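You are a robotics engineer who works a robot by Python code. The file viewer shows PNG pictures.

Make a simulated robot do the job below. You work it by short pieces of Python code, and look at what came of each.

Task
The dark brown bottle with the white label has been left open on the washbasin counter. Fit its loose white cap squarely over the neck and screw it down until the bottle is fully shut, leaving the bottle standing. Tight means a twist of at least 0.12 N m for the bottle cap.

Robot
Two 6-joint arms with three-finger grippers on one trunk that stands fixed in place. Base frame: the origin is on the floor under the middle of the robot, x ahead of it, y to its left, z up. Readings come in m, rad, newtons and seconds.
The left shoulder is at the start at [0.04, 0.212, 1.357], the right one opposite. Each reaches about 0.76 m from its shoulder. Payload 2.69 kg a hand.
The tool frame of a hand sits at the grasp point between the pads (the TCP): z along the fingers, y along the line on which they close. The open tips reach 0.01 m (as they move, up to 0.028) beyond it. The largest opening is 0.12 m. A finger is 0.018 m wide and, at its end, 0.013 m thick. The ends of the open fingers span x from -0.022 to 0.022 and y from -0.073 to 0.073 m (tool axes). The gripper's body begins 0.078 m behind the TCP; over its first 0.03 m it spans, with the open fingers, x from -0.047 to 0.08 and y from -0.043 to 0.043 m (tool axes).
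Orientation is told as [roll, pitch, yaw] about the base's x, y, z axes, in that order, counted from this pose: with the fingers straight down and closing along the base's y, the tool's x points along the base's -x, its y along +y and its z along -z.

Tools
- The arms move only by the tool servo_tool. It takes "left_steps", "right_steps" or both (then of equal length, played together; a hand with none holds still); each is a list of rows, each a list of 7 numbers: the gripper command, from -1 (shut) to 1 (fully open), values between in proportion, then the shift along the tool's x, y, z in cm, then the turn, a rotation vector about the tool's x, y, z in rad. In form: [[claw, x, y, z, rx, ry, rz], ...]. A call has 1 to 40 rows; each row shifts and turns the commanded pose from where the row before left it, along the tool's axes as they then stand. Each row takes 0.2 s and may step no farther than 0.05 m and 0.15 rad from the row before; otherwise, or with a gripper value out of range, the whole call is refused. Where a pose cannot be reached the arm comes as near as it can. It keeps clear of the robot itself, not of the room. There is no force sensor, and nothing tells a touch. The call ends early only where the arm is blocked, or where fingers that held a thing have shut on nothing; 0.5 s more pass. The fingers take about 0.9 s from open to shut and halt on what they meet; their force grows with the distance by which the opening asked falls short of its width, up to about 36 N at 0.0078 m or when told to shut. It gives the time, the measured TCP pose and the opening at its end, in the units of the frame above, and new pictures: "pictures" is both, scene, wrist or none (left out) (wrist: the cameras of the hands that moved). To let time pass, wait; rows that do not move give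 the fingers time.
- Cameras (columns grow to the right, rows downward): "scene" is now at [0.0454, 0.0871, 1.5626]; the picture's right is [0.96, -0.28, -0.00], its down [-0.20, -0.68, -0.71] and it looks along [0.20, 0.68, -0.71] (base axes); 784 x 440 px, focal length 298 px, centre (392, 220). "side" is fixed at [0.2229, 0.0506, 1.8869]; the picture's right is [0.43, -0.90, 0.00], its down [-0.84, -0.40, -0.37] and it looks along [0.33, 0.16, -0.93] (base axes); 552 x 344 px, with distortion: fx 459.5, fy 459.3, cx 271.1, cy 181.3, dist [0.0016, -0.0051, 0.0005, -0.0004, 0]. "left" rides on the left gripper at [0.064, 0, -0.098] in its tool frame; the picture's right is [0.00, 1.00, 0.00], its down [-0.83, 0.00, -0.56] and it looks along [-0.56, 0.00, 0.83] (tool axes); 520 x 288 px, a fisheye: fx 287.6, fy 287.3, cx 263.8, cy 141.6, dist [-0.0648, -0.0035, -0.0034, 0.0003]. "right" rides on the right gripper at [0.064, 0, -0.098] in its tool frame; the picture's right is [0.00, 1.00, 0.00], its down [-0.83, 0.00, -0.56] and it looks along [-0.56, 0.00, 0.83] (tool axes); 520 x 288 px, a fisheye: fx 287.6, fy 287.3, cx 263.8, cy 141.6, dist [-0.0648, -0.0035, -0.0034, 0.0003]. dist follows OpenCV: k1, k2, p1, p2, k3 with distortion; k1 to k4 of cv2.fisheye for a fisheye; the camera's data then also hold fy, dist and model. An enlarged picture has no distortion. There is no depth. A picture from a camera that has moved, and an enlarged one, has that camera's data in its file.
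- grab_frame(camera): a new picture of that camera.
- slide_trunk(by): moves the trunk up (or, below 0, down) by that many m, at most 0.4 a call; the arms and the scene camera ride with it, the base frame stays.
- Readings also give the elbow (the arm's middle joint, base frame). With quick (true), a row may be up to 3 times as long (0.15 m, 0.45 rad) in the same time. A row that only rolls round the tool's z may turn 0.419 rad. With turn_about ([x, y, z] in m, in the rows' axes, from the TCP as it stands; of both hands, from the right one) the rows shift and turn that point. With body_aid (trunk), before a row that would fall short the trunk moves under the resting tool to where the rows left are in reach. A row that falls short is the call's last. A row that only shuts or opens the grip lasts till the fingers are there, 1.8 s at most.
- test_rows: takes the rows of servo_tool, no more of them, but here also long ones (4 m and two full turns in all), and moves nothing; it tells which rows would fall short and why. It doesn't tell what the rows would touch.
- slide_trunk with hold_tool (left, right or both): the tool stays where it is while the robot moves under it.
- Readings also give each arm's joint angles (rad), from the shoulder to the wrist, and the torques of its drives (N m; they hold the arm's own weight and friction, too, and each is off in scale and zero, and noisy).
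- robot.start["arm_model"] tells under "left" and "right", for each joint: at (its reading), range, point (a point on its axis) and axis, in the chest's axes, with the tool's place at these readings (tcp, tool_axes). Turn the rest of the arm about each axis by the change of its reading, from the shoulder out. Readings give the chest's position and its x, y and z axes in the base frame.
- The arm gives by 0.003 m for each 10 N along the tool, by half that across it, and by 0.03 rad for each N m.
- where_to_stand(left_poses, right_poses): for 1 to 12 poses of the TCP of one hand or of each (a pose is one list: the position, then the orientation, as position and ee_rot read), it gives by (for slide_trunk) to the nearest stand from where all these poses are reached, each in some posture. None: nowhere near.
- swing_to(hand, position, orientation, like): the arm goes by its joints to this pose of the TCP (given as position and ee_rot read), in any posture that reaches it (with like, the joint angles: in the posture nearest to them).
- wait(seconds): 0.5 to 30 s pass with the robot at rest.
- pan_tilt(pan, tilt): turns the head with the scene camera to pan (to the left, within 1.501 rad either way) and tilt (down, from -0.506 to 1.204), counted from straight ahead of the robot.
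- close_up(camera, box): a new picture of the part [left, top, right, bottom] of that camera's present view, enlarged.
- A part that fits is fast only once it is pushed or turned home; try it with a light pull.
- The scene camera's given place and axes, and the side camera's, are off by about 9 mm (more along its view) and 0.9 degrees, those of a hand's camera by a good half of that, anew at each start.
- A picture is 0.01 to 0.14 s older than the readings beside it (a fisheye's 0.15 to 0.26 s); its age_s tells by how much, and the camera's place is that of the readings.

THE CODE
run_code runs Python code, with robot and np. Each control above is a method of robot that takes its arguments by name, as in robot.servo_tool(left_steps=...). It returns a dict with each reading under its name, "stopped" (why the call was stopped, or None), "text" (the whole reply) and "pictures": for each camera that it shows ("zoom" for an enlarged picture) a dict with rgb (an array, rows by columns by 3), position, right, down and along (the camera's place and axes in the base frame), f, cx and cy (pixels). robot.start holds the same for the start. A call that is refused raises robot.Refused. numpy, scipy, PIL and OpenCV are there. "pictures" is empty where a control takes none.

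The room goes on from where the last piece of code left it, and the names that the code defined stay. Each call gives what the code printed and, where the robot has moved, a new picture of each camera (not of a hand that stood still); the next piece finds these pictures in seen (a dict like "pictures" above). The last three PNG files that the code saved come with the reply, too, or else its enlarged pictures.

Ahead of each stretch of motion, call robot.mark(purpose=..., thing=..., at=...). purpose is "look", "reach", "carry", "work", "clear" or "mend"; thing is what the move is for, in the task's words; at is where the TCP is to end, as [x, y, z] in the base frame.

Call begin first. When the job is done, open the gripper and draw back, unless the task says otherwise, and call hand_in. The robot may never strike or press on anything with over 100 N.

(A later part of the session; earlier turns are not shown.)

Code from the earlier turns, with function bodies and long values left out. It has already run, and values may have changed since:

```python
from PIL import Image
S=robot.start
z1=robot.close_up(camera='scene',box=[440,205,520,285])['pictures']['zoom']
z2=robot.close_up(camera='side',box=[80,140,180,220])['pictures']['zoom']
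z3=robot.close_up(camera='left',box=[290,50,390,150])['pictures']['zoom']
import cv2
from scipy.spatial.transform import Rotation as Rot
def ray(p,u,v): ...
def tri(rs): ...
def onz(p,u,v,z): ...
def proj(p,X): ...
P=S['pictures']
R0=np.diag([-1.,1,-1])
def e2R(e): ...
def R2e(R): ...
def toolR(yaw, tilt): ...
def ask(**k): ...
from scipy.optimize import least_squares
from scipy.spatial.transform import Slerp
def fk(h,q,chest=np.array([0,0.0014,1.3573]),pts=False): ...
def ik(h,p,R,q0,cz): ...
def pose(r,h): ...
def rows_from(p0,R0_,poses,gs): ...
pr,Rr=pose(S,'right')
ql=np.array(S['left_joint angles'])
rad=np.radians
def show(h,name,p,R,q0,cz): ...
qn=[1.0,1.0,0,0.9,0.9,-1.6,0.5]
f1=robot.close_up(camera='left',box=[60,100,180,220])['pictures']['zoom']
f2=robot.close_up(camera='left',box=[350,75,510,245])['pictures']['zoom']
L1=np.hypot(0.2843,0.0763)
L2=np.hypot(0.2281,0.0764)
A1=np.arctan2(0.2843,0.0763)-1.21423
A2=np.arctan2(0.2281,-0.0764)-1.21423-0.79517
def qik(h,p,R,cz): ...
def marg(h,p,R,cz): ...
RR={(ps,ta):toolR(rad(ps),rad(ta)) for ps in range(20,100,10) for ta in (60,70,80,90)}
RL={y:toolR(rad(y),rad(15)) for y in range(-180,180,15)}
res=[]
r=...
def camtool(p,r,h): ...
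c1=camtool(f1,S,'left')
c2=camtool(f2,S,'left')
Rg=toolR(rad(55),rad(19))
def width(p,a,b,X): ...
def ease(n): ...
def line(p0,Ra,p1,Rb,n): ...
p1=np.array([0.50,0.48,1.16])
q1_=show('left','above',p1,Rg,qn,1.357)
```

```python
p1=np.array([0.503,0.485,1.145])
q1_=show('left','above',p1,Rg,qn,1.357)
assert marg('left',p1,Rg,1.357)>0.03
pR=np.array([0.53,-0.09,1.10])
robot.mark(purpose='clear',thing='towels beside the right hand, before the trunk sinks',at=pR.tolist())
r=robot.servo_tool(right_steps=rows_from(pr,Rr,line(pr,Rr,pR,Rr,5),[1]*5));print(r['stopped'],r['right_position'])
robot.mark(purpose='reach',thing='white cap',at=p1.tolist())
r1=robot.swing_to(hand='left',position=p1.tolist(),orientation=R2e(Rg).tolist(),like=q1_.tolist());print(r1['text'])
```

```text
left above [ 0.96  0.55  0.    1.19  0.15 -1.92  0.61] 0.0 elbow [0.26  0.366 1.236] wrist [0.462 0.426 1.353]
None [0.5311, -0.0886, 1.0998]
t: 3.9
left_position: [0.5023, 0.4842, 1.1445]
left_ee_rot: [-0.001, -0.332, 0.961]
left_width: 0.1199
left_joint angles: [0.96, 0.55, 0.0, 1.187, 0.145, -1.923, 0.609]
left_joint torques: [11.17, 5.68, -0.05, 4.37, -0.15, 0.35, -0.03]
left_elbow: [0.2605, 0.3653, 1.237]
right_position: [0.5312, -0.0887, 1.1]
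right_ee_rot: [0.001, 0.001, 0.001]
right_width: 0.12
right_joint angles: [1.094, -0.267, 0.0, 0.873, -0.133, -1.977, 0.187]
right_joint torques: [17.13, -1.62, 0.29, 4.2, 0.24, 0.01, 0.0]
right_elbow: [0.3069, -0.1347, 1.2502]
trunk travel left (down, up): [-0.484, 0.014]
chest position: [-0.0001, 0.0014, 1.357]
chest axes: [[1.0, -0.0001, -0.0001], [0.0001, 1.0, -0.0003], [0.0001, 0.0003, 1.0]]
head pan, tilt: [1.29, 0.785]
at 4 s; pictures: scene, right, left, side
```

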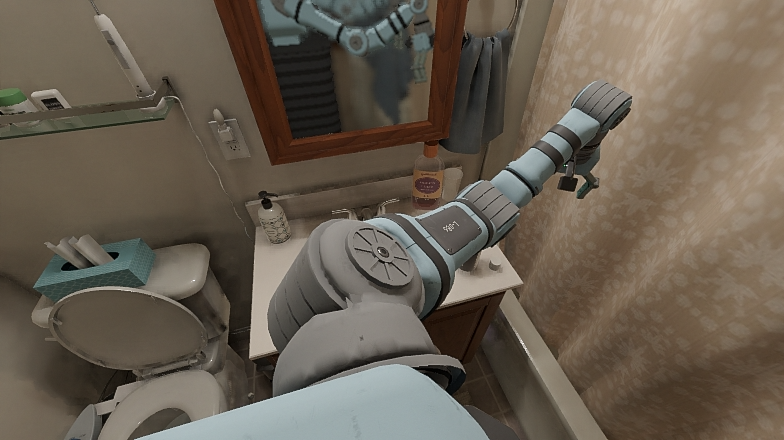

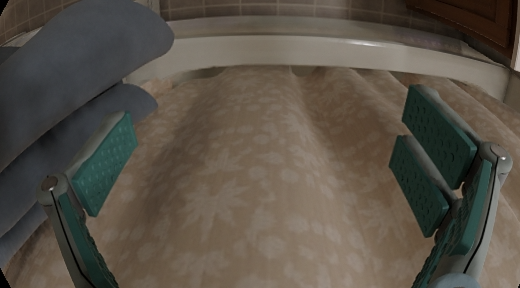

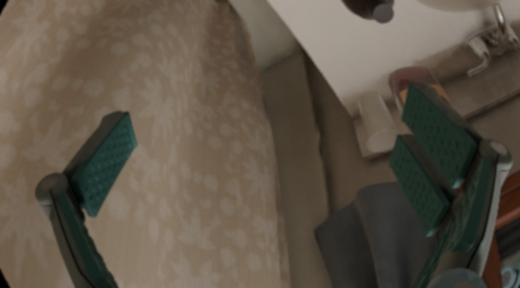

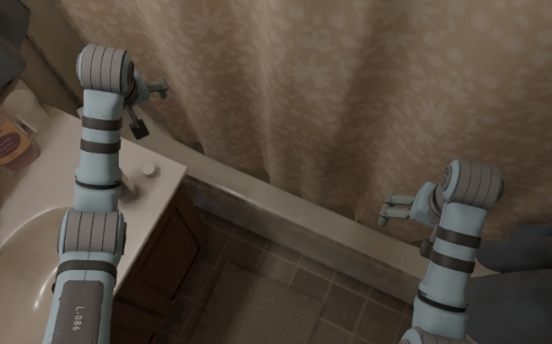

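```python
V1=dict(seen)
z4=robot.close_up(camera='left',box=[335,0,410,50])['pictures']['zoom']
print({a:b for a,b in z4.items() if a!='rgb'})
print(tri([ray(z3,366.5,419.5),ray(V1['left'],384,12.5)]))
print('towel',tri([ray(P['right'],229,80),ray(V1['right'],157,105)]),tri([ray(P['right'],224,22),ray(V1['right'],174,40)]))
z5=robot.close_up(camera='side',box=[110,60,190,140])['pictures']['zoom']
z6=robot.close_up(camera='scene',box=[550,140,620,210])['pictures']['zoom']
```

```text
{'position': array([0.4526, 0.4092, 1.2157]), 'right': array([-0.8166,  0.5772,  0.0014]), 'down': array([0.3498, 0.4929, 0.7967]), 'along': array([ 0.4592,  0.651 , -0.6044]), 'f': 1355.9, 'cx': -359.8, 'cy': 917.6, 'age_s': 0.241}
(array([0.4209, 0.5745, 0.9679]), [0.0025, 0.0025])
towel (array([ 0.6688, -0.2689,  0.7819]), [0.0018, 0.0018]) (array([ 0.6107, -0.3067,  0.5335]), [0.0044, 0.0044])
at 4 s; pictures: 036_zoom.png, 037_zoom.png, 038_zoom.png
```

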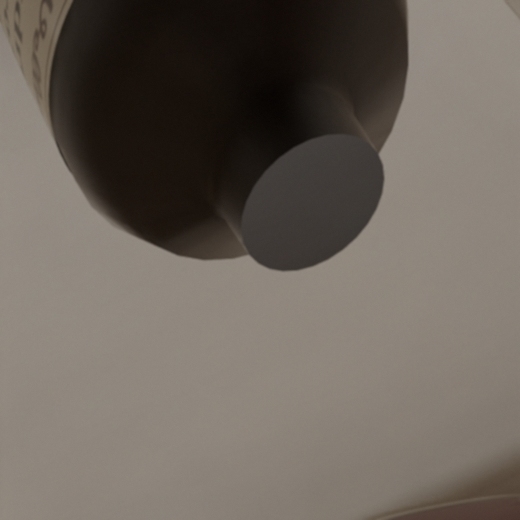

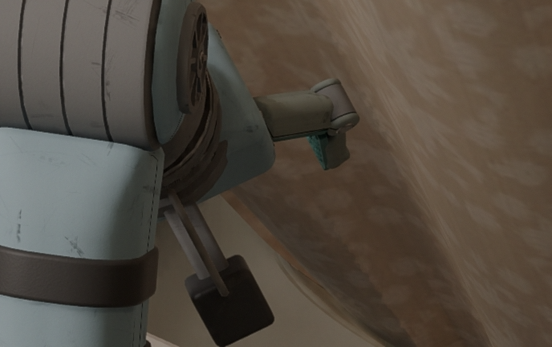

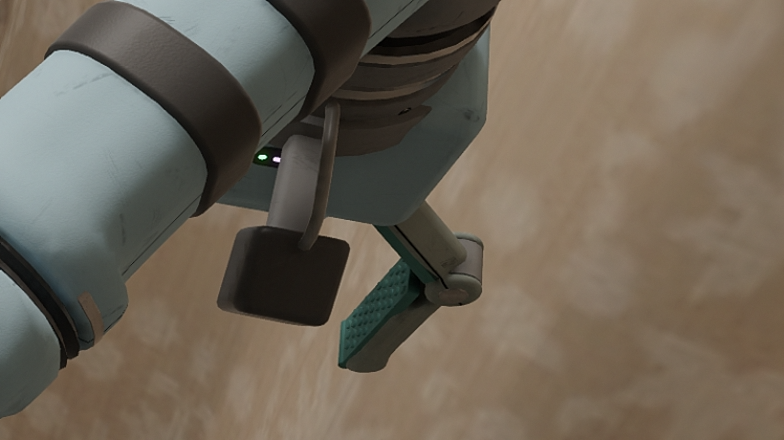

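```python
robot.mark(purpose='reach',thing='white cap',at=[0.503,0.485,0.94])
r2=robot.slide_trunk(by=-0.205);print(r2['text'])
```

```text
t: 6.9
left_position: [0.5027, 0.4853, 0.9407]
left_ee_rot: [0.0, -0.334, 0.961]
left_width: 0.1199
left_joint angles: [0.962, 0.553, 0.0, 1.189, 0.148, -1.925, 0.607]
left_joint torques: [10.44, 4.68, -0.21, 4.37, -0.19, 0.48, -0.02]
left_elbow: [0.2601, 0.3661, 1.0324]
right_position: [0.5296, -0.0889, 0.8966]
right_ee_rot: [0.001, 0.001, 0.001]
right_width: 0.12
right_joint angles: [1.098, -0.267, 0.0, 0.867, -0.131, -1.977, 0.187]
right_joint torques: [16.45, -1.89, 0.23, 4.14, 0.13, 0.16, -0.02]
right_elbow: [0.3025, -0.1324, 1.0467]
trunk travel left (down, up): [-0.279, 0.219]
chest position: [0.0001, -0.0006, 1.1516]
chest axes: [[1.0, 0.0, 0.0], [0.0, 1.0, -0.0001], [0.0, 0.0001, 1.0]]
head pan, tilt: [1.29, 0.785]
at 7 s; pictures: scene, right, left, side
```

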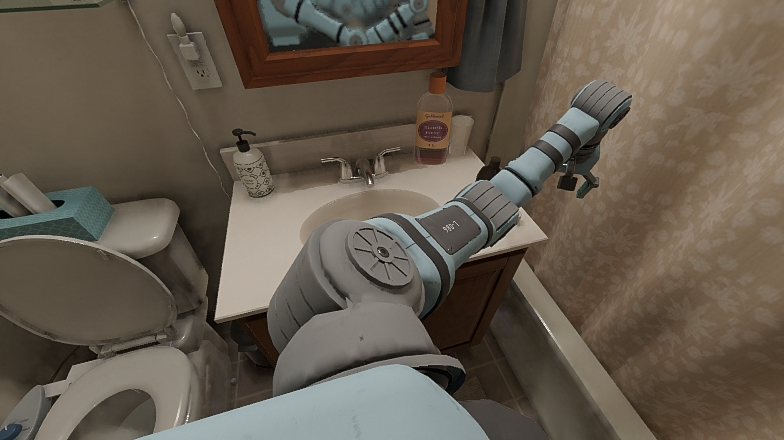

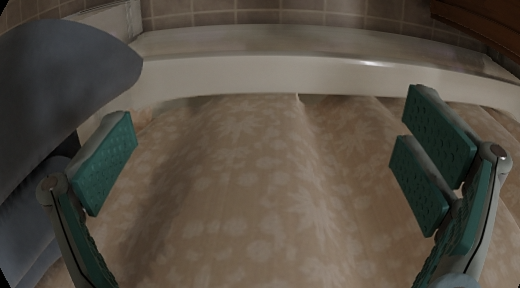

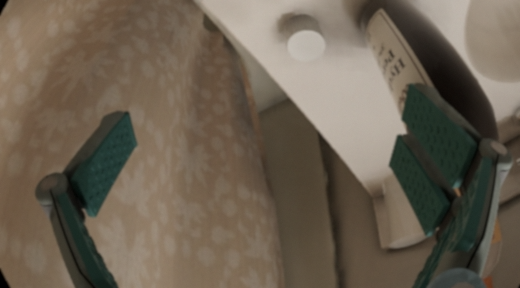

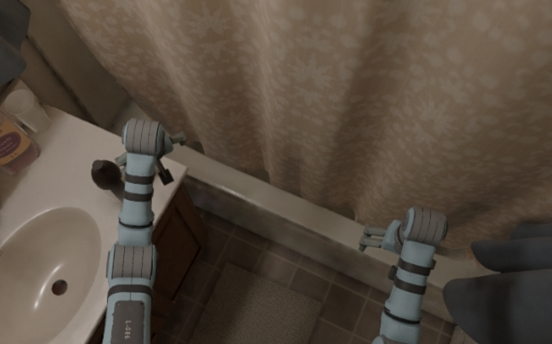

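```python
V2=dict(seen)
z7=robot.close_up(camera='left',box=[268,3,338,73])['pictures']['zoom']
print({a:b for a,b in z7.items() if a!='rgb'})
print(tri([ray(z3,114.5,386),ray(V2['left'],306,45.5)]))
z8=robot.close_up(camera='left',box=[330,0,520,190])['pictures']['zoom']
z9=robot.close_up(camera='scene',box=[460,140,560,250])['pictures']['zoom']
```

```text
{'position': array([0.4513, 0.4102, 1.0126]), 'right': array([-0.816 ,  0.5781, -0.0003]), 'down': array([0.3486, 0.4925, 0.7974]), 'along': array([ 0.4612,  0.6505, -0.6034]), 'f': 1695.4, 'cx': -2.7, 'cy': 934.2, 'age_s': 0.232}
(array([0.5003, 0.5398, 0.8118]), [0.0014, 0.0014])
at 7 s; pictures: 041_zoom.png, 042_zoom.png, 043_zoom.png
```

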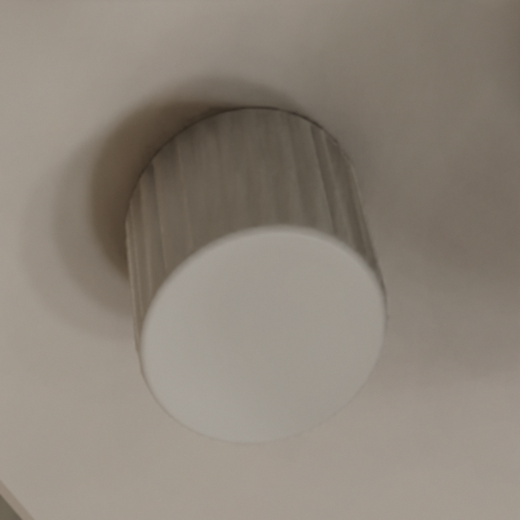

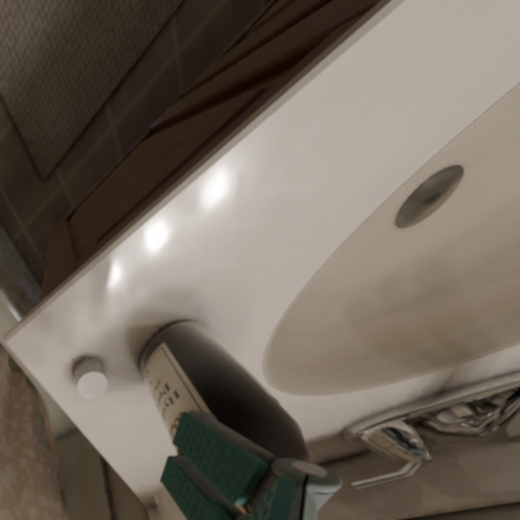

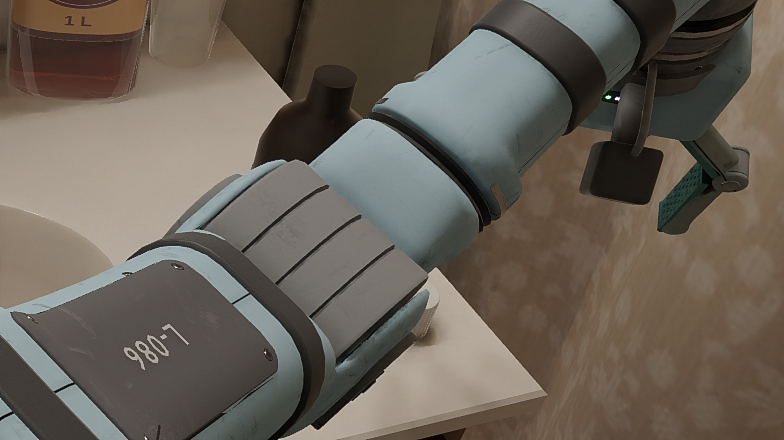

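```python
# observations: (picture, camera name, view id, point name, u, v)
OBS=[(z1,'scene','s0','neck',378.5,98),(z1,'scene','s0','cap',480,308),(z1,'scene','s0','corner',632,428),
(z2,'side','d','neck',135.5,106),(z2,'side','d','cap',353.5,123),(z2,'side','d','corner',526,117),
(z3,'left','l0','neck',366.5,419.5),(z3,'left','l0','cap',114.5,386),(P['left'],'left','l0','corner',271.5,139.3),
(z4,'left','l1','neck',313,202),(z7,'left','l2','cap',263,336.5),(z8,'left','l2','corner',3,342),
(z9,'scene','s2','neck',335.5,77),(z9,'scene','s2','corner',546,394)]
TIPS=[(c1,[0.009,-0.06,0.01],347,97),(c1,[-0.009,-0.06,0.01],381,203),(c2,[0.022,0.06,0.01],122,98),(c2,[0.004,0.06,0.01],100,167),(c2,[-0.004,0.06,0.01],91,193),(c2,[-0.022,0.06,0.01],74,248)]
def corr(p,e):
    M=np.array([p['right'],p['down'],p['along']]).T;M2=M@Rot.from_rotvec(e[3:]).as_matrix();q=dict(p)
    q['position']=np.array(p['position'])+M@e[:3];q['right'],q['down'],q['along']=M2.T;return q
def ba(OBS,init,tips=True,verbose=True):
    cams=['left','scene','side'];views=sorted({o[2] for o in OBS});pn=list(init)
    loc=[]
    for p,c,v,n,u,w in OBS:
        M=np.array([p['right'],p['down'],p['along']]).T;loc.append((M,np.array(p['position']),np.linalg.solve(M,ray(p,u,w)[1])))
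    def un(x):
        C={c:x[6*i:6*i+6] for i,c in enumerate(cams)};k=18
        Vw={v:x[k+6*i:k+6*i+6] for i,v in enumerate(views)};k+=6*len(views)
        X={n:x[k+3*i:k+3*i+3] for i,n in enumerate(pn)};return C,Vw,X,x[-2:]
    def f(x):
        C,Vw,X,tp=un(x);res=[]
        for (p,c,v,n,u,w),(M,o,dl) in zip(OBS,loc):
            e=C[c]+Vw[v];d=M@Rot.from_rotvec(e[3:]).apply(dl);D=X[n]-o-M@e[:3]
            res+=list(np.cross(d,D/np.linalg.norm(D))/(0.004 if n=='corner' else 0.0012))
        if tips:
            for c,Xt,u,w in TIPS:
                Xt=np.array(Xt)+[0,np.sign(Xt[1])*tp[0],tp[1]]
                res+=list((proj(corr(c,C['left']),Xt)-[u,w])/c['f']/0.004)
        res+=list(tp/0.001)
        for c in cams:
            s=0.55 if c=='left' else 1;res+=list(C[c]/(s*np.array([.005,.005,.008,.009,.009,.009])))
        for v in views: res+=list(Vw[v]/np.array([.0007]*3+[.003]*3))
        return np.array(res)
    x0=np.r_[np.zeros(18+6*len(views)),np.concatenate([init[n] for n in pn]),0,0]
    s=least_squares(f,x0,x_scale=0.01);sd=np.sqrt(np.diag(np.linalg.inv(s.jac.T@s.jac)))
    C,Vw,X,tp=un(s.x);Cs,_,Xs,_=un(sd)
    if verbose:
        print('cost',round(2*s.cost,1),'tp',tp)
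        for c in cams: print(c,C[c],Cs[c])
        for n in pn: print(n,X[n],Xs[n])
    return C,Vw,X
INIT={'neck':np.array([.421,.5745,.968]),'cap':np.array([.5,.54,.812]),'corner':np.array([.56,.46,.79])}
C,Vw,X=ba(OBS,INIT,False)
C,Vw,X=ba(OBS,INIT)
c7=corr(z7,C['left']+Vw['l2'])
rim=[onz(c7,u,v,X['cap'][2]) for u,v in [(278,227),(385,315),(141,355),(250,442)]]
rc=np.mean([np.linalg.norm(a-X['cap']) for a in rim]);print('r',rc)
for h in (0.02,0.022,0.024,0.026): print(h,[round(np.linalg.norm((onz(c7,u,v,X['cap'][2]-h)-X['cap'])[:2]),4) for u,v in [(255,107),(160,152),(330,135)]])
```

```text
cost 5.0 tp [0. 0.]
left [-0.0014  0.0013  0.0019 -0.0001 -0.0008  0.0012] [0.0022 0.0024 0.0029 0.004  0.0043 0.0046]
scene [-0.002   0.0026  0.0052 -0.0043 -0.0056 -0.0014] [0.004  0.0041 0.0064 0.0057 0.0055 0.0068]
side [-0.0013 -0.0016 -0.0023  0.0008 -0.0043  0.0034] [0.0046 0.0044 0.007  0.005  0.0048 0.0079]
neck [0.4234 0.5745 0.9686] [0.0018 0.002  0.004 ]
cap [0.5011 0.5378 0.8151] [0.002  0.0027 0.005 ]
corner [0.5595 0.4613 0.781 ] [0.0041 0.0031 0.0081]
cost 9.2 tp [ 0.0004 -0.0005]
left [-0.0015 -0.0006  0.0057  0.0015  0.0007  0.0046] [0.0006 0.0007 0.0014 0.0038 0.004  0.0027]
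scene [-0.0018  0.0034  0.0067 -0.005  -0.0065 -0.0003] [0.004  0.004  0.0063 0.0054 0.0053 0.0067]
side [-0.0011 -0.0014 -0.0014  0.0006 -0.0044  0.003 ] [0.0046 0.0044 0.007  0.0048 0.0047 0.0078]
neck [0.4236 0.5754 0.9655] [0.0012 0.0016 0.0025]
cap [0.5018 0.5394 0.8107] [0.0014 0.0021 0.0036]
corner [0.5603 0.4629 0.7761] [0.0037 0.0022 0.0073]
r 0.016014198790167175
0.02 [np.float64(0.0205), np.float64(0.0197), np.float64(0.0188)]
0.022 [np.float64(0.0194), np.float64(0.0188), np.float64(0.0181)]
0.024 [np.float64(0.0184), np.float64(0.0179), np.float64(0.0174)]
0.026 [np.float64(0.0174), np.float64(0.0171), np.float64(0.0168)]
at 7 s; pictures: none, as the robot has not moved
```

```python
def G(w): return w/0.06-1
cmd=[np.array([0.503,0.485,0.940]),Rg.copy()]
def go(poses,gs,**k):
    rows=rows_from(cmd[0],cmd[1],poses,gs)
    t=robot.test_rows(left_steps=rows)['text']
    assert 'every row' in t,t
    r=robot.servo_tool(left_steps=rows,**k)
    cmd[0],cmd[1]=np.array(poses[-1][0]),np.array(poses[-1][1])
    p,R=pose(r,'left')
    print('stopped',r['stopped'],'t',r['t'],'pos',p,'err',p-cmd[0],Rot.from_matrix(R@cmd[1].T).as_rotvec(),'w',r['left_width'])
    print(' q',r['left_joint angles'],'tau',r['left_joint torques'])
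    return r
capc=X['cap'].copy()
pg=capc+[0,0,-0.008]-0.0185*Rg[:,2]
ppre=pg+[0,0,0.035]-0.002*Rg[:,1]
n=10;ps=[]
for s in ease(n):
    d=ppre-cmd[0];lat=(d@Rg[:,1])*Rg[:,1]
    ps.append((cmd[0]+(d-lat)*s+lat*s**1.6,Rg))
robot.mark(purpose='reach',thing='white cap',at=ppre.tolist())
r3=go(ps,[G(0.047)]*n)
```

```text
stopped None t 9.3 pos [0.5011 0.533  0.8543] err [ 0.0012 -0.0003 -0.0009] [-0.0013  0.0009  0.0011] w 0.0474
 q [0.88, 0.606, 0.0, 0.909, 0.209, -1.583, 0.559] tau [10.36, 7.24, -0.11, 4.95, -0.12, 0.36, 0.0]
at 9 s; pictures: scene, left, side
```

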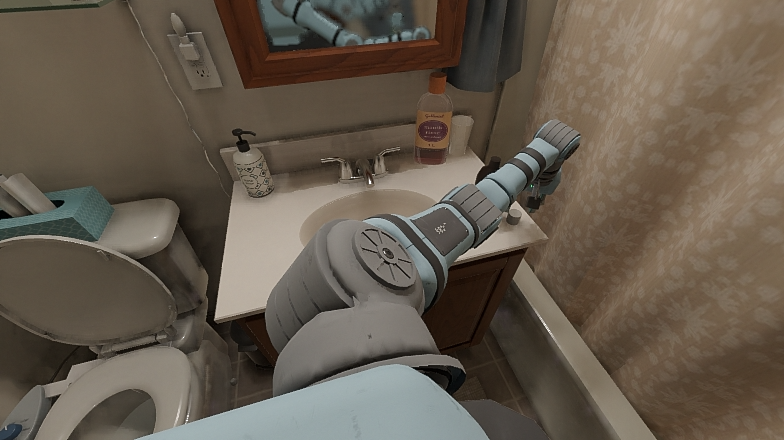

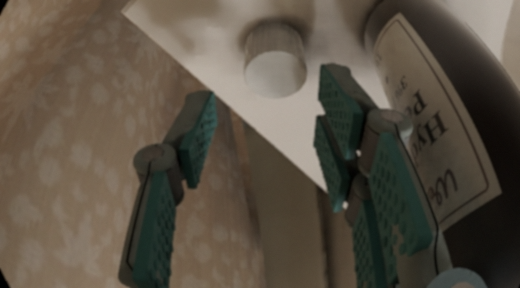

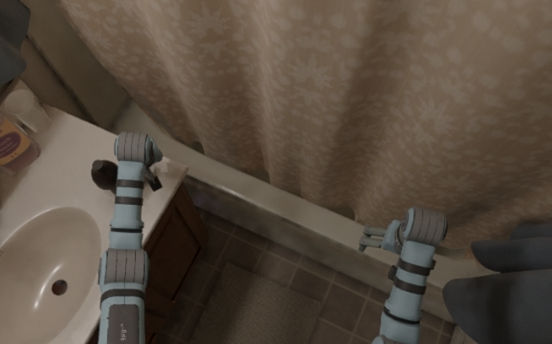

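```python
V3=dict(seen)
z10=robot.close_up(camera='left',box=[225,10,325,110])['pictures']['zoom']
z11=robot.close_up(camera='left',box=[180,10,350,180])['pictures']['zoom']
z12=robot.close_up(camera='scene',box=[480,165,570,245])['pictures']['zoom']
```

```text
at 9 s; pictures: 047_zoom.png, 048_zoom.png, 049_zoom.png
```

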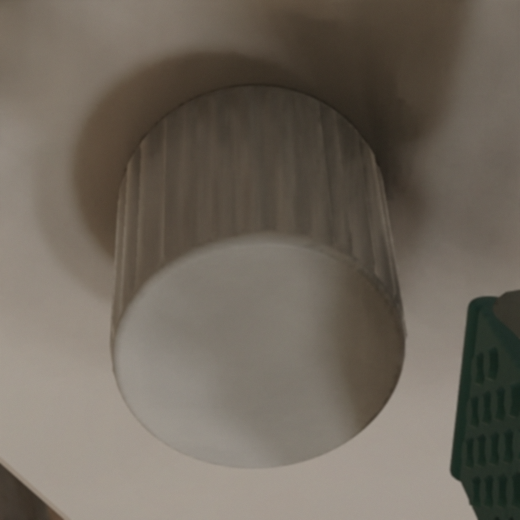

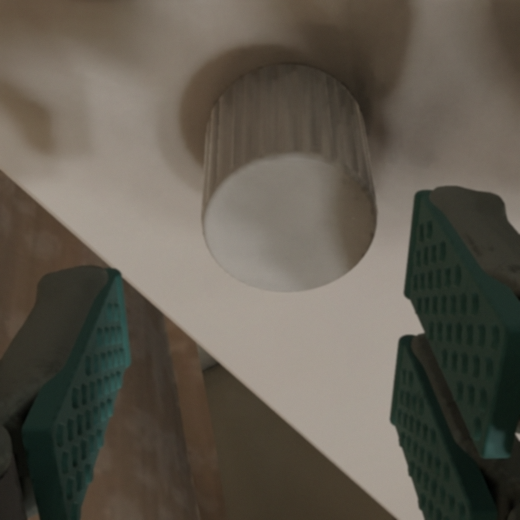

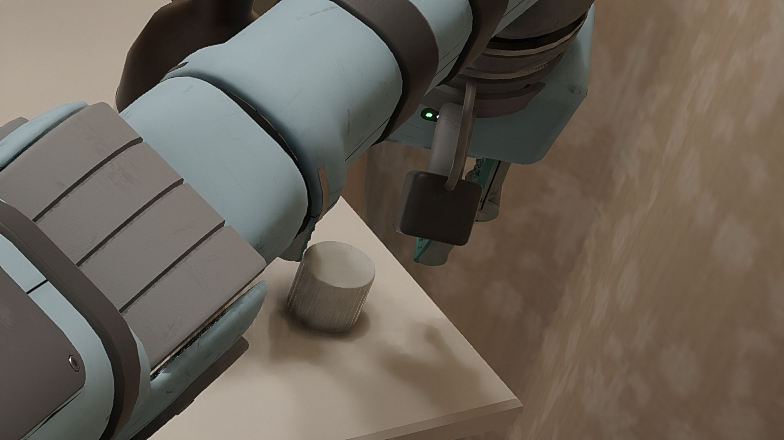

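```python
def circ(p,pts,z):
    Q=np.array([onz(p,u,v,z)[:2] for u,v in pts]);A=np.c_[2*Q,np.ones(len(Q))];s=np.linalg.lstsq(A,(Q**2).sum(1),rcond=None)[0]
    return np.r_[s[:2],z],np.sqrt(s[2]+s[:2]@s[:2])
rim10=[(268,233),(405,348),(113,355),(256,468)];rim7=[(278,227),(385,315),(141,355),(250,442)]
cc,_=circ(z10,rim10,0.811);u10=proj(z10,cc);u7=proj(z7,circ(z7,rim7,0.811)[0]);print(u10,u7)
OBS+=[(z10,'left','l3','cap',*u10),(z12,'scene','s2','cap',339.5,265),(V3['left'],'left','l3','corner',122,12)]
C,Vw,X=ba(OBS,INIT)
c10=corr(z10,C['left']+Vw['l3']);c7=corr(z7,C['left']+Vw['l2']);c3=corr(z3,C['left']+Vw['l0']);c12=corr(z12,C['scene']+Vw['s2'])
for z in (0.802,0.806,0.81,0.814):
    print(z,circ(c10,rim10,z),circ(c7,rim7,z),circ(c3,[(75,384),(154,388),(113,351),(116,421)],z))
for h in (0.024,0.026,0.028,0.03): print(h,circ(c10,[(252,84),(135,150),(180,103),(325,103),(370,148)],X['cap'][2]-h))
ct=corr(camtool(z11,r3,'left'),C['left'])
for (u,v),x in [((121,270),0.009),((131,363),-0.009),((416,191),0.022),((404,293),0.004),((399,337),-0.004),((390,420),-0.022)]:
    o,d=ray(ct,u,v);print(o+d*(x-o[0])/d[0])
tp,TR=pose(r3,'left');print(proj(c12,[tp+TR@[0.009,-0.0237,0.025],tp+TR@[-0.009,-0.0237,0.025],tp+TR@[0.022,0.0237,0.025]]))
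```

```text
[258.6011 361.0851] [261.9516 340.6547]
cost 11.4 tp [ 0.0004 -0.0005]
left [-0.0017 -0.0004  0.0057  0.0035  0.0021  0.0047] [0.0006 0.0007 0.0014 0.0033 0.0037 0.0026]
scene [-0.0018  0.0034  0.0076 -0.0047 -0.0074  0.0013] [0.0039 0.004  0.006  0.0053 0.0051 0.0063]
side [-0.0012 -0.0013 -0.0019  0.0001 -0.0045  0.0031] [0.0046 0.0044 0.007  0.0048 0.0046 0.0078]
neck [0.423  0.5758 0.9649] [0.0011 0.0014 0.0022]
cap [0.5015 0.5404 0.8085] [0.0012 0.0018 0.0027]
corner [0.5607 0.4635 0.7723] [0.0025 0.0013 0.004 ]
0.802 (array([0.5043, 0.5449, 0.802 ]), np.float64(0.01705680964844959)) (array([0.5034, 0.545 , 0.802 ]), np.float64(0.016688832515295272)) (array([0.5057, 0.5417, 0.802 ]), np.float64(0.016461769719494833))
0.806 (array([0.5026, 0.5421, 0.806 ]), np.float64(0.016487584979087762)) (array([0.5025, 0.5425, 0.806 ]), np.float64(0.016365852136247857)) (array([0.5034, 0.5409, 0.806 ]), np.float64(0.01631626313972487))
0.81 (array([0.5008, 0.5393, 0.81  ]), np.float64(0.01591836030971667)) (array([0.5015, 0.5399, 0.81  ]), np.float64(0.016042871757203585)) (array([0.5011, 0.54  , 0.81  ]), np.float64(0.016170756559954126))
0.814 (array([0.4991, 0.5365, 0.814 ]), np.float64(0.015349135640364211)) (array([0.5006, 0.5373, 0.814 ]), np.float64(0.015719891378152055)) (array([0.4988, 0.5392, 0.814 ]), np.float64(0.016025249980189497))
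0.024 (array([0.4999, 0.5376, 0.7845]), np.float64(0.01560722619629407))
0.026 (array([0.5006, 0.5387, 0.7825]), np.float64(0.015834394255491133))
0.028 (array([0.5013, 0.5398, 0.7805]), np.float64(0.016061562314688402))
0.03 (array([0.502 , 0.541 , 0.7785]), np.float64(0.016288730373862016))
[ 0.009  -0.024   0.0275]
[-0.009  -0.0239  0.0275]
[0.022  0.0242 0.0282]
[0.004  0.0242 0.0287]
[-0.004   0.024   0.0276]
[-0.022   0.0241  0.0278]
[[413.2158 256.7285]
 [418.1091 223.409 ]
 [301.4111 258.0524]]
at 9 s; pictures: none, as the robot has not moved
```

```python
capc=np.array([0.5015,0.5404,0.8085])
pg=capc+[0,0,-0.0085]-0.0187*Rg[:,2]
robot.mark(purpose='reach',thing='white cap',at=pg.tolist())
ps=line(cmd[0],Rg,pg,Rg,4)+[(pg,Rg)]*2
r4=go(ps,[G(0.047)]*5+[G(0.026)])
```

```text
stopped None t 11.6 pos [0.4965 0.5368 0.8171] err [-0.0015  0.0014 -0.0006] [-0.003   0.0021  0.0011] w 0.0325
 q [0.84, 0.593, 0.0, 0.824, 0.215, -1.463, 0.559] tau [10.63, 7.17, -0.14, 4.68, -0.19, 0.48, -0.09]
at 12 s; pictures: scene, left, side
```

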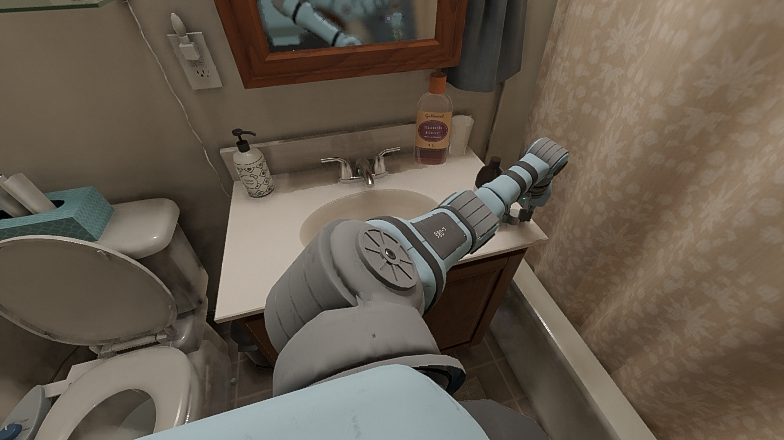

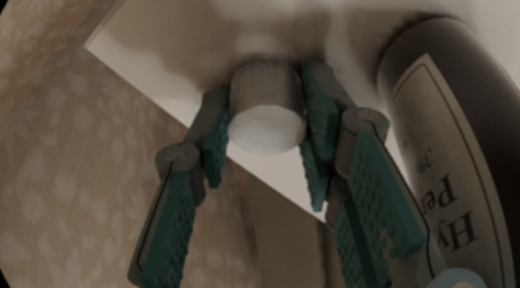

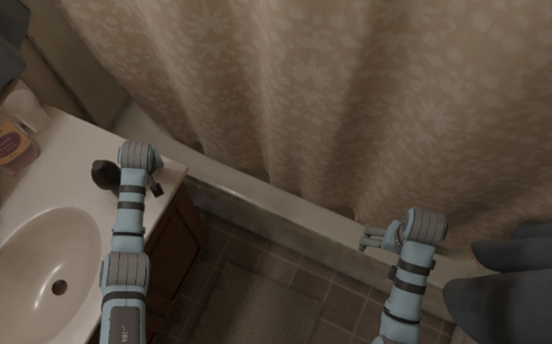

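```python
V4=dict(seen)
BOX=[208,40,328,160]
z13=robot.close_up(camera='left',box=BOX)['pictures']['zoom']
z14=robot.close_up(camera='scene',box=[480,165,570,245])['pictures']['zoom']
N=X['neck']
for cz in (1.152,1.22,1.26,1.30,1.33):
    print(cz,[float(round(marg('left',N+[0,0,0.01]-0.0187*toolR(rad(y),rad(19))[:,2],toolR(rad(y),rad(19)),cz),2)) for y in range(-45,136,15)],'vert',marg('left',N+[0,0,0.012],R0,cz))
print(marg('left',pg+[0,0,0.10],Rg,1.152))
```

```text
1.152 [-0.0, 0.06, 0.1, 0.13, 0.13, 0.09, 0.03, -0.03, -0.08, -0.09, -0.08, -0.02, -1.0] vert 0.018288666041409996
1.22 [0.01, 0.11, 0.21, 0.29, 0.35, 0.3, 0.22, 0.14, 0.08, 0.05, 0.04, 0.08, -1.0] vert 0.025555419058256867
1.26 [-0.01, 0.09, 0.19, 0.28, 0.34, 0.39, 0.34, 0.25, 0.18, 0.14, 0.14, 0.07, -1.0] vert 0.009426295115639305
1.3 [-1.0, 0.06, 0.16, 0.24, 0.31, 0.35, 0.36, 0.34, 0.3, 0.23, 0.14, 0.04, -1.0] vert -1
1.33 [-1.0, 0.03, 0.13, 0.21, 0.27, 0.31, 0.33, 0.31, 0.26, 0.19, 0.11, 0.01, -1.0] vert -1
0.19570853880046396
at 12 s; pictures: 053_zoom.png, 054_zoom.png
```

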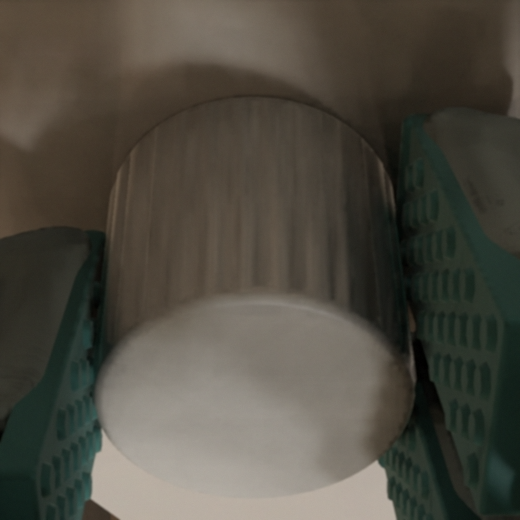

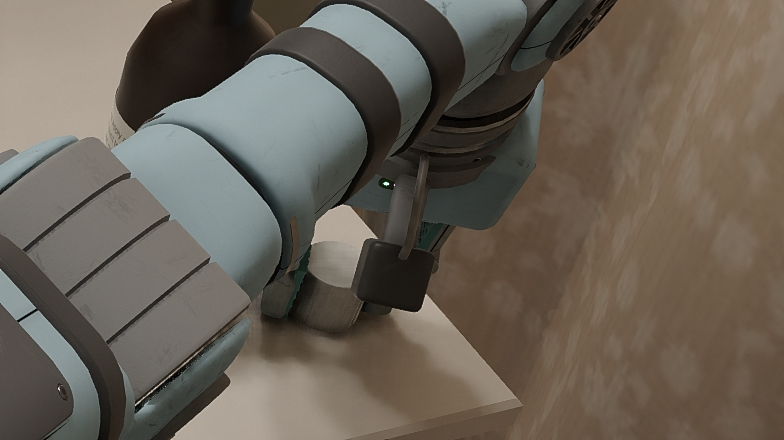

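```python
p4,R4=pose(r4,'left')
capT=Rg.T@(capc-pg)   # cap top centre in the tool frame
Rh=toolR(rad(108),rad(19))
ph=N+[0,0,0.029+0.024]-Rh@capT
robot.mark(purpose='carry',thing='white cap',at=ph.tolist())
r=robot.slide_trunk(by=0.09);print(r['left_position'],r['left_width'],r['chest position'],r['stopped'])
assert r['left_width']>0.03
cmd[0]=cmd[0]+[0,0,0.09]
n=11;a=cmd[0].copy();ps=[]
for s in ease(n):
    b1=np.array([a[0],a[1],ph[2]-0.01]);b2=np.array([a[0]-0.015,a[1]+0.007,ph[2]])
    p=(1-s)**3*a+3*s*(1-s)**2*b1+3*s*s*(1-s)*b2+s**3*ph
    ps.append((p,toolR(rad(55+53*s),rad(19))))
print([(p.round(3).tolist(),round(marg('left',p,R,1.242),2)) for p,R in ps])
r5=go(ps,[G(0.026)]*n)
print(r5['chest position'])
z15=robot.close_up(camera='left',box=BOX)['pictures']['zoom']
z16=robot.close_up(camera='left',box=[218,0,318,100])['pictures']['zoom']
z17=robot.close_up(camera='side',box=[70,130,140,200])['pictures']['zoom']
```

```text
[0.4988, 0.5361, 0.9051] 0.0325 [-0.0003, 0.0009, 1.2413] None
[([0.498, 0.535, 0.925], np.float64(0.13)), ([0.497, 0.536, 0.947], np.float64(0.14)), ([0.495, 0.537, 0.968], np.float64(0.15)), ([0.492, 0.538, 0.987], np.float64(0.15)), ([0.487, 0.541, 1.002], np.float64(0.14)), ([0.479, 0.544, 1.013], np.float64(0.14)), ([0.47, 0.549, 1.02], np.float64(0.14)), ([0.458, 0.554, 1.024], np.float64(0.1)), ([0.446, 0.56, 1.026], np.float64(0.07)), ([0.434, 0.565, 1.027], np.float64(0.04)), ([0.425, 0.57, 1.027], np.float64(0.02))]
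stopped None t 16.1 pos [0.4242 0.5717 1.0277] err [-0.0007  0.0017  0.0006] [-0.0043  0.0016 -0.001 ] w 0.0325
 q [1.033, 0.691, 0.0, 0.941, 0.017, -1.986, 1.29] tau [10.14, 5.63, -0.15, 4.7, -0.39, 0.16, -0.11]
[-0.0006, 0.001, 1.2412]
at 16 s; pictures: scene, right, left, side, 058_zoom.png, 059_zoom.png, 060_zoom.png
```

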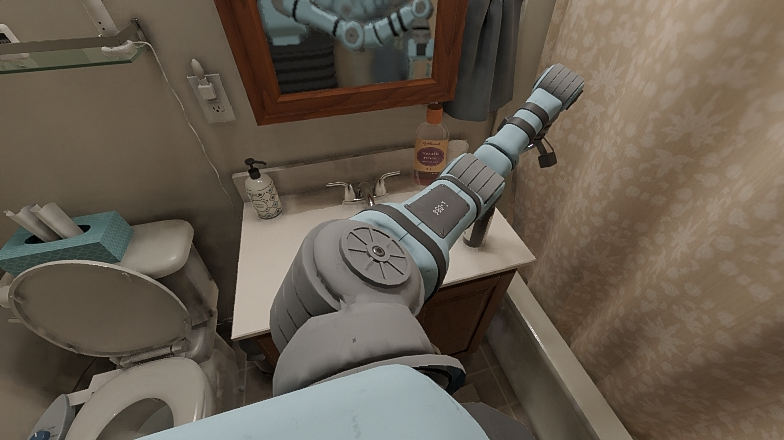

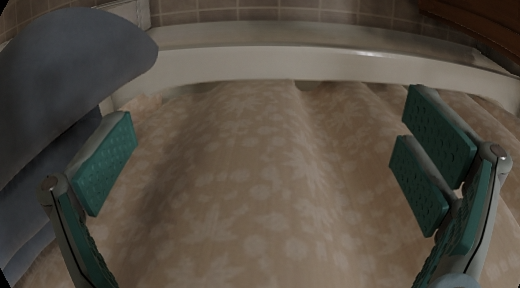

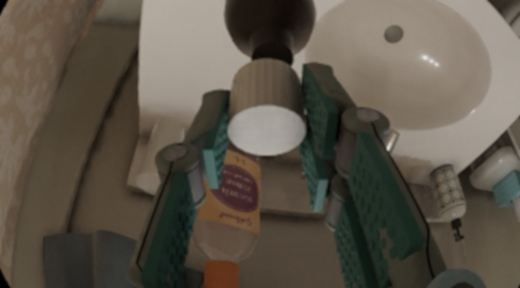

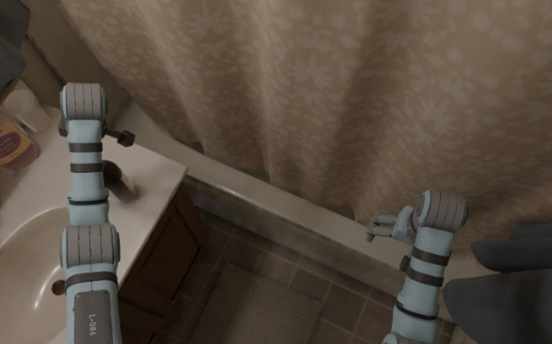

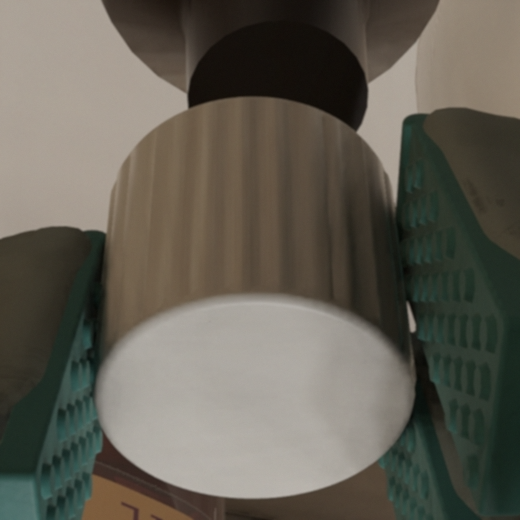

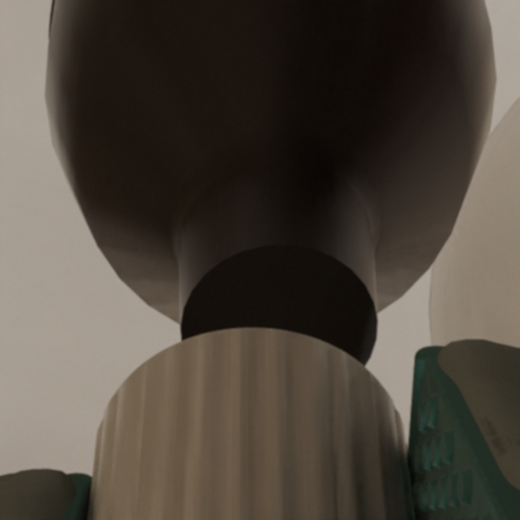

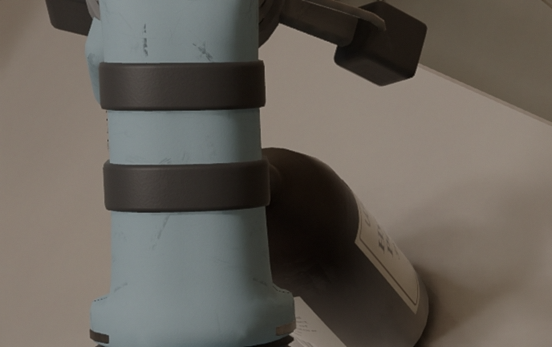

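```python
V5=dict(seen)
from scipy.ndimage import map_coordinates,gaussian_filter
def edge(p,c,r,angs,span=9,sign=0):
    g=gaussian_filter(np.sqrt(p['rgb'].astype(float).mean(2)),1.2);out=[];u0=proj(p,c)
    for a in angs:
        u=proj(p,c+r*np.array([np.cos(a),np.sin(a),0]));u2=proj(p,c+r*np.array([np.cos(a+.01),np.sin(a+.01),0]))
        t=(u2-u)/np.linalg.norm(u2-u);nn=np.array([t[1],-t[0]]);nn*=np.sign(nn@(u-u0))
        s=np.arange(-span,span+.01,.25);pr_=np.mean([map_coordinates(g,[u[1]+s*nn[1]+k*t[1]-.5,u[0]+s*nn[0]+k*t[0]-.5],order=1) for k in range(-3,4)],0)
        d=np.gradient(pr_);i=np.argmax(np.abs(d) if sign==0 else sign*d);out.append(u+s[i]*nn)
    return out
def draw(p,pts,name,gain=0.5):
    im=(255*(p['rgb']/255.)**gain).astype(np.uint8).copy();im=cv2.resize(im,None,fx=2,fy=2)
    for u,v in pts: cv2.circle(im,(int(2*u),int(2*v)),2,(255,0,0),-1)
    Image.fromarray(im).save(name)
c0,r0=circ(z16,[(283,246),(181,330),(378,322),(200,280),(355,273),(367,363)],0.965)
e16=edge(z16,c0,r0,rad(288+np.arange(-95,96,8)),6);draw(z16,e16,'a.png')
c0,r0=circ(z4,[(340,134),(384,180),(242,228),(285,270)],0.965)
e4=edge(z4,c0,r0,rad(np.arange(0,360,12)),5);draw(z4,e4,'b.png')
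OBS=[o for o in OBS if o[2]!='l1']+[(z4,'left','l1','neck',*proj(z4,circ(z4,e4,0.965)[0])),(z16,'left','l5','neck',*proj(z16,circ(z16,e16,0.965)[0]))]
top13=[(255,293),(96,402),(416,395),(255,497)]
OBS+=[(z13,'left','l4','cap',*proj(z13,circ(z13,top13,0.8085)[0]))]
C,Vw,X=ba(OBS,INIT)
c16=corr(z16,C['left']+Vw['l5']);c4=corr(z4,C['left']+Vw['l1']);c15=corr(z15,C['left']+Vw['l5'])
for z in (0.961,0.963,0.965,0.967,0.969): print(z,circ(c16,e16,z),circ(c4,e4,z))
c0,r0=circ(c15,[(250,96),(130,155),(180,113),(325,113),(380,160)],0.989)
eb=edge(c15,c0,r0,rad(288+np.arange(-70,71,7)),5)
c0,r0=circ(c15,top13,1.018)
et=edge(c15,c0,r0,rad(108+np.arange(-80,81,8)),5);draw(z15,eb+et,'c.png',1)
for z in (1.016,1.018,1.02): print('top',circ(c15,top13,z),circ(c15,et,z),'bot',circ(c15,eb,z-0.029))
```

```text
cost 16.3 tp [ 0.0008 -0.0006]
left [-0.0019 -0.0002  0.0049  0.0042  0.0034  0.0056] [0.0006 0.0007 0.0013 0.0032 0.0035 0.0026]
scene [-0.0023  0.0026  0.0054 -0.0045 -0.0077  0.0019] [0.0038 0.004  0.0056 0.0052 0.0051 0.0063]
side [-0.0014 -0.0011 -0.0025  0.0002 -0.0046  0.0024] [0.0046 0.0044 0.0069 0.0048 0.0046 0.0078]
neck [0.4215 0.5745 0.9677] [0.0006 0.001  0.0015]
cap [0.5006 0.5397 0.8103] [0.001  0.0015 0.0021]
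corner [0.56   0.4634 0.7733] [0.0025 0.0012 0.0039]
0.961 (array([0.4197, 0.5791, 0.961 ]), np.float64(0.012376481091514076)) (array([0.4208, 0.5789, 0.961 ]), np.float64(0.012175540708946055))
0.963 (array([0.4203, 0.5777, 0.963 ]), np.float64(0.012193096712299132)) (array([0.4211, 0.5776, 0.963 ]), np.float64(0.012078819914718883))
0.965 (array([0.4208, 0.5764, 0.965 ]), np.float64(0.012009712333051118)) (array([0.4214, 0.5762, 0.965 ]), np.float64(0.011982099120457257))
0.967 (array([0.4213, 0.575 , 0.967 ]), np.float64(0.01182632795383421)) (array([0.4216, 0.5749, 0.967 ]), np.float64(0.011885378326202374))
0.969 (array([0.4218, 0.5736, 0.969 ]), np.float64(0.011642943574621268)) (array([0.4219, 0.5736, 0.969 ]), np.float64(0.01178865753194969))
top (array([0.4238, 0.5795, 1.016 ]), np.float64(0.017221095666925507)) (array([0.4238, 0.58  , 1.016 ]), np.float64(0.017128204095648587)) bot (array([0.4244, 0.5778, 0.987 ]), np.float64(0.01689834903944753))
top (array([0.4246, 0.5772, 1.018 ]), np.float64(0.01679045294369364)) (array([0.4246, 0.5777, 1.018 ]), np.float64(0.01669988428381977)) bot (array([0.4249, 0.5761, 0.989 ]), np.float64(0.01658822663163492))
top (array([0.4254, 0.5749, 1.02  ]), np.float64(0.016359810220470873)) (array([0.4253, 0.5754, 1.02  ]), np.float64(0.016271564471986022)) bot (array([0.4255, 0.5744, 0.991 ]), np.float64(0.016278104223803158))
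at 16 s; pictures: a.png, b.png, c.png
```

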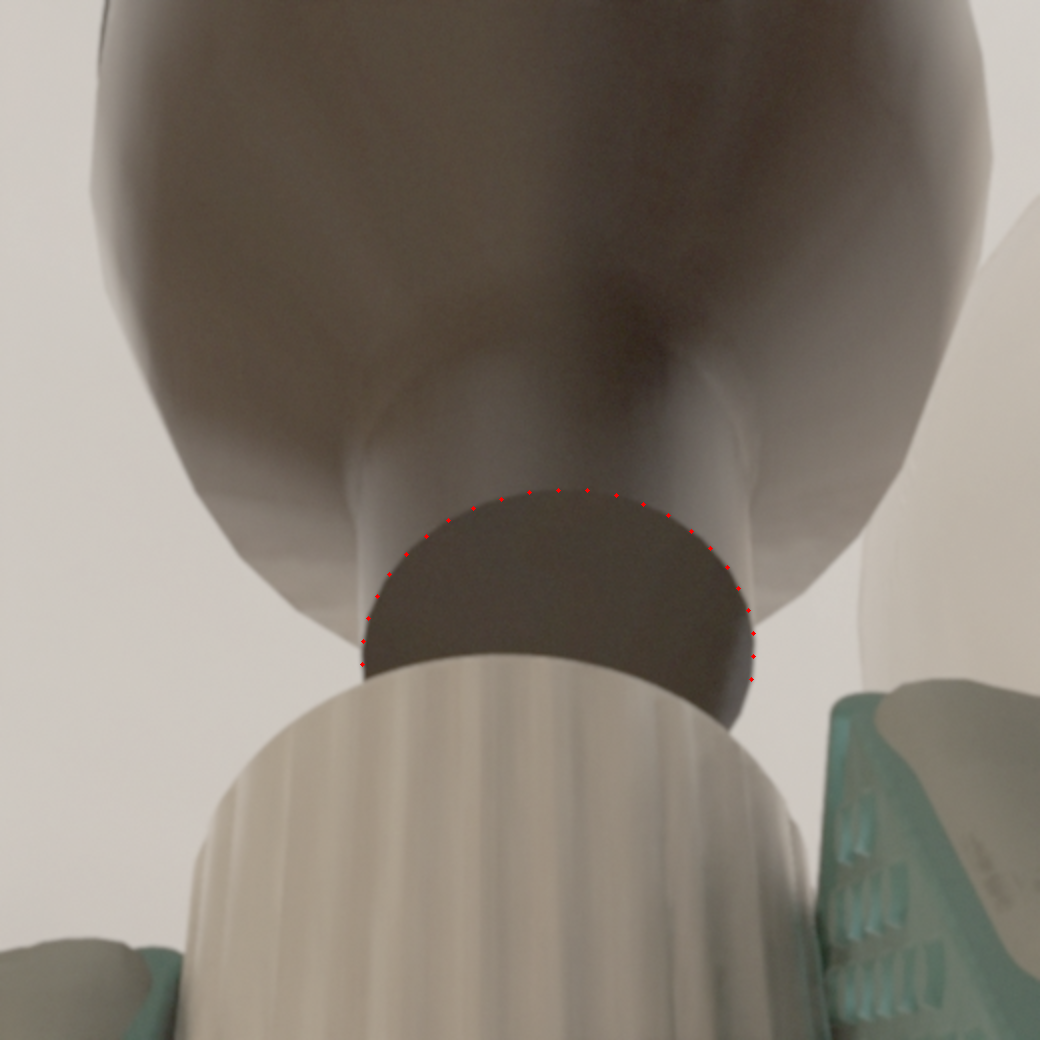

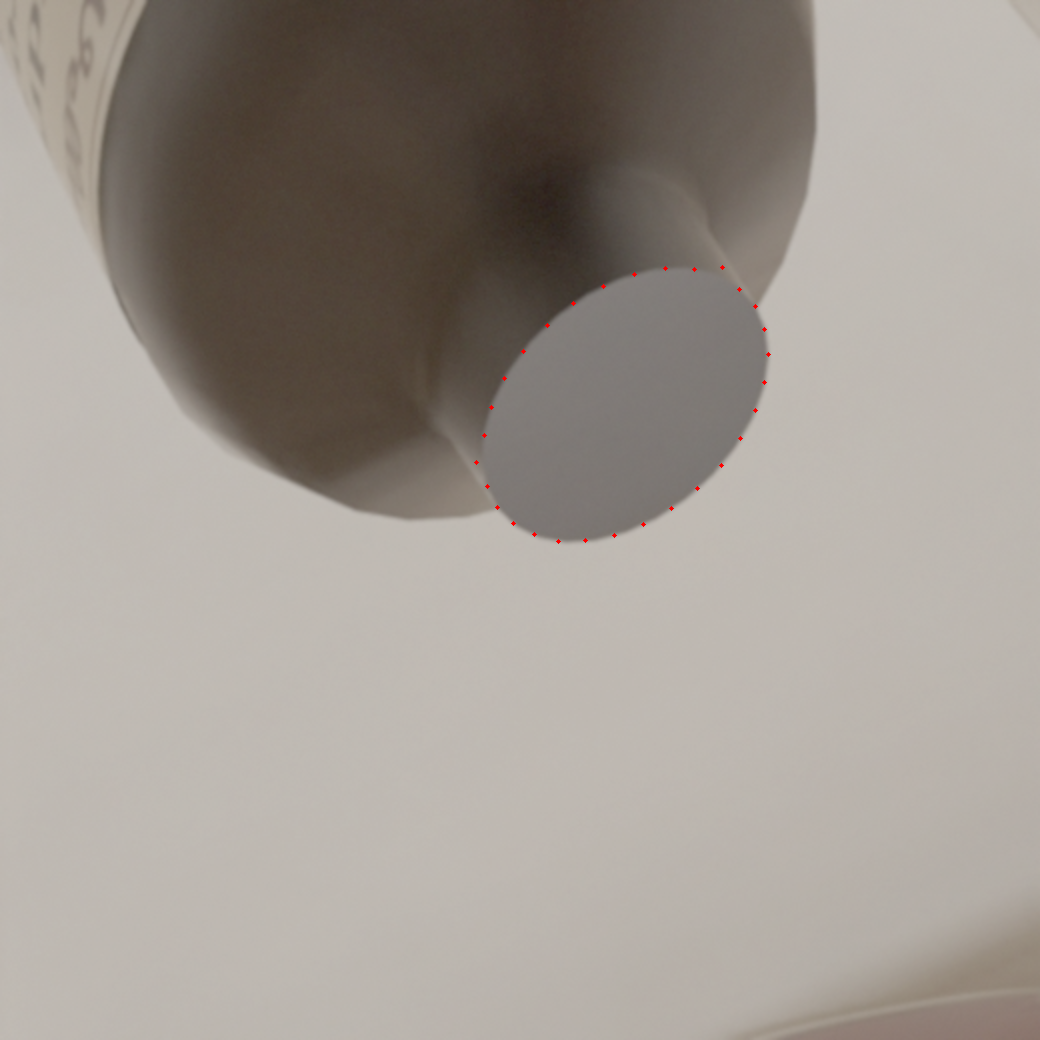

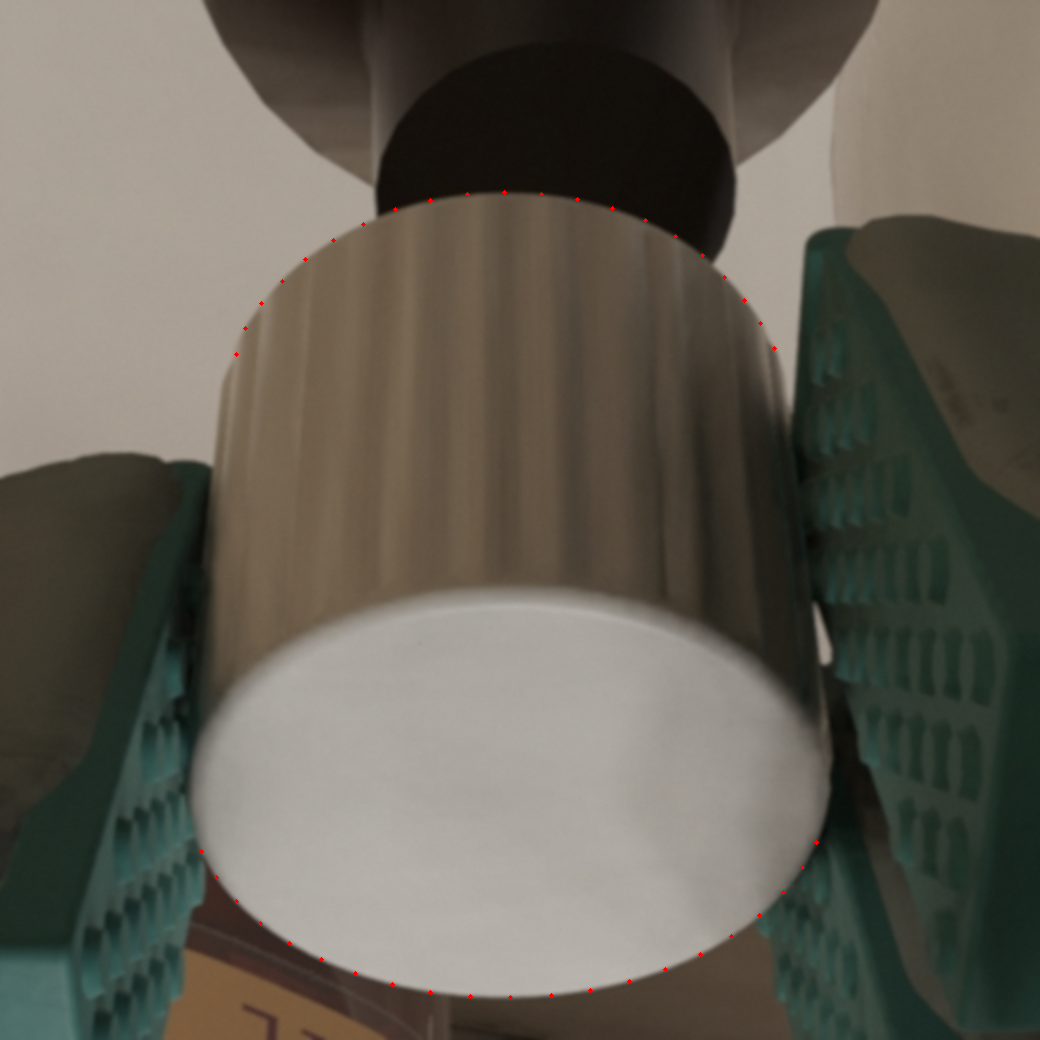

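```python
N=np.array([0.4211,0.5757,0.966])
for h in (0.016,0.02,0.024): print(h,np.linalg.norm((onz(c16,285,170,0.966-h)-N)[:2]))
pt=cmd[0]+[-0.0044,0.001,-0.023]
robot.mark(purpose='carry',thing='white cap',at=pt.tolist())
r6=go(line(cmd[0],Rh,pt,Rh,4),[G(0.026)]*4)
z18=robot.close_up(camera='left',box=[218,0,318,100])['pictures']['zoom']
z19=robot.close_up(camera='left',box=[120,0,420,100])['pictures']['zoom']
draw(z18,[],'a.png');draw(z19,[],'b.png',0.7)
```

```text
0.016 0.012008598759642101
0.02 0.009782948248909538
0.024 0.007579923614101437
stopped None t 17.1 pos [0.4198 0.5726 1.0034] err [-0.0007  0.0016 -0.0007] [-0.0034  0.0019 -0.001 ] w 0.0325
 q [0.958, 0.702, 0.0, 0.963, 0.066, -1.948, 1.323] tau [9.96, 6.92, 0.22, 4.43, -0.26, 0.19, -0.06]
at 17 s; pictures: scene, left, side, a.png, b.png
```

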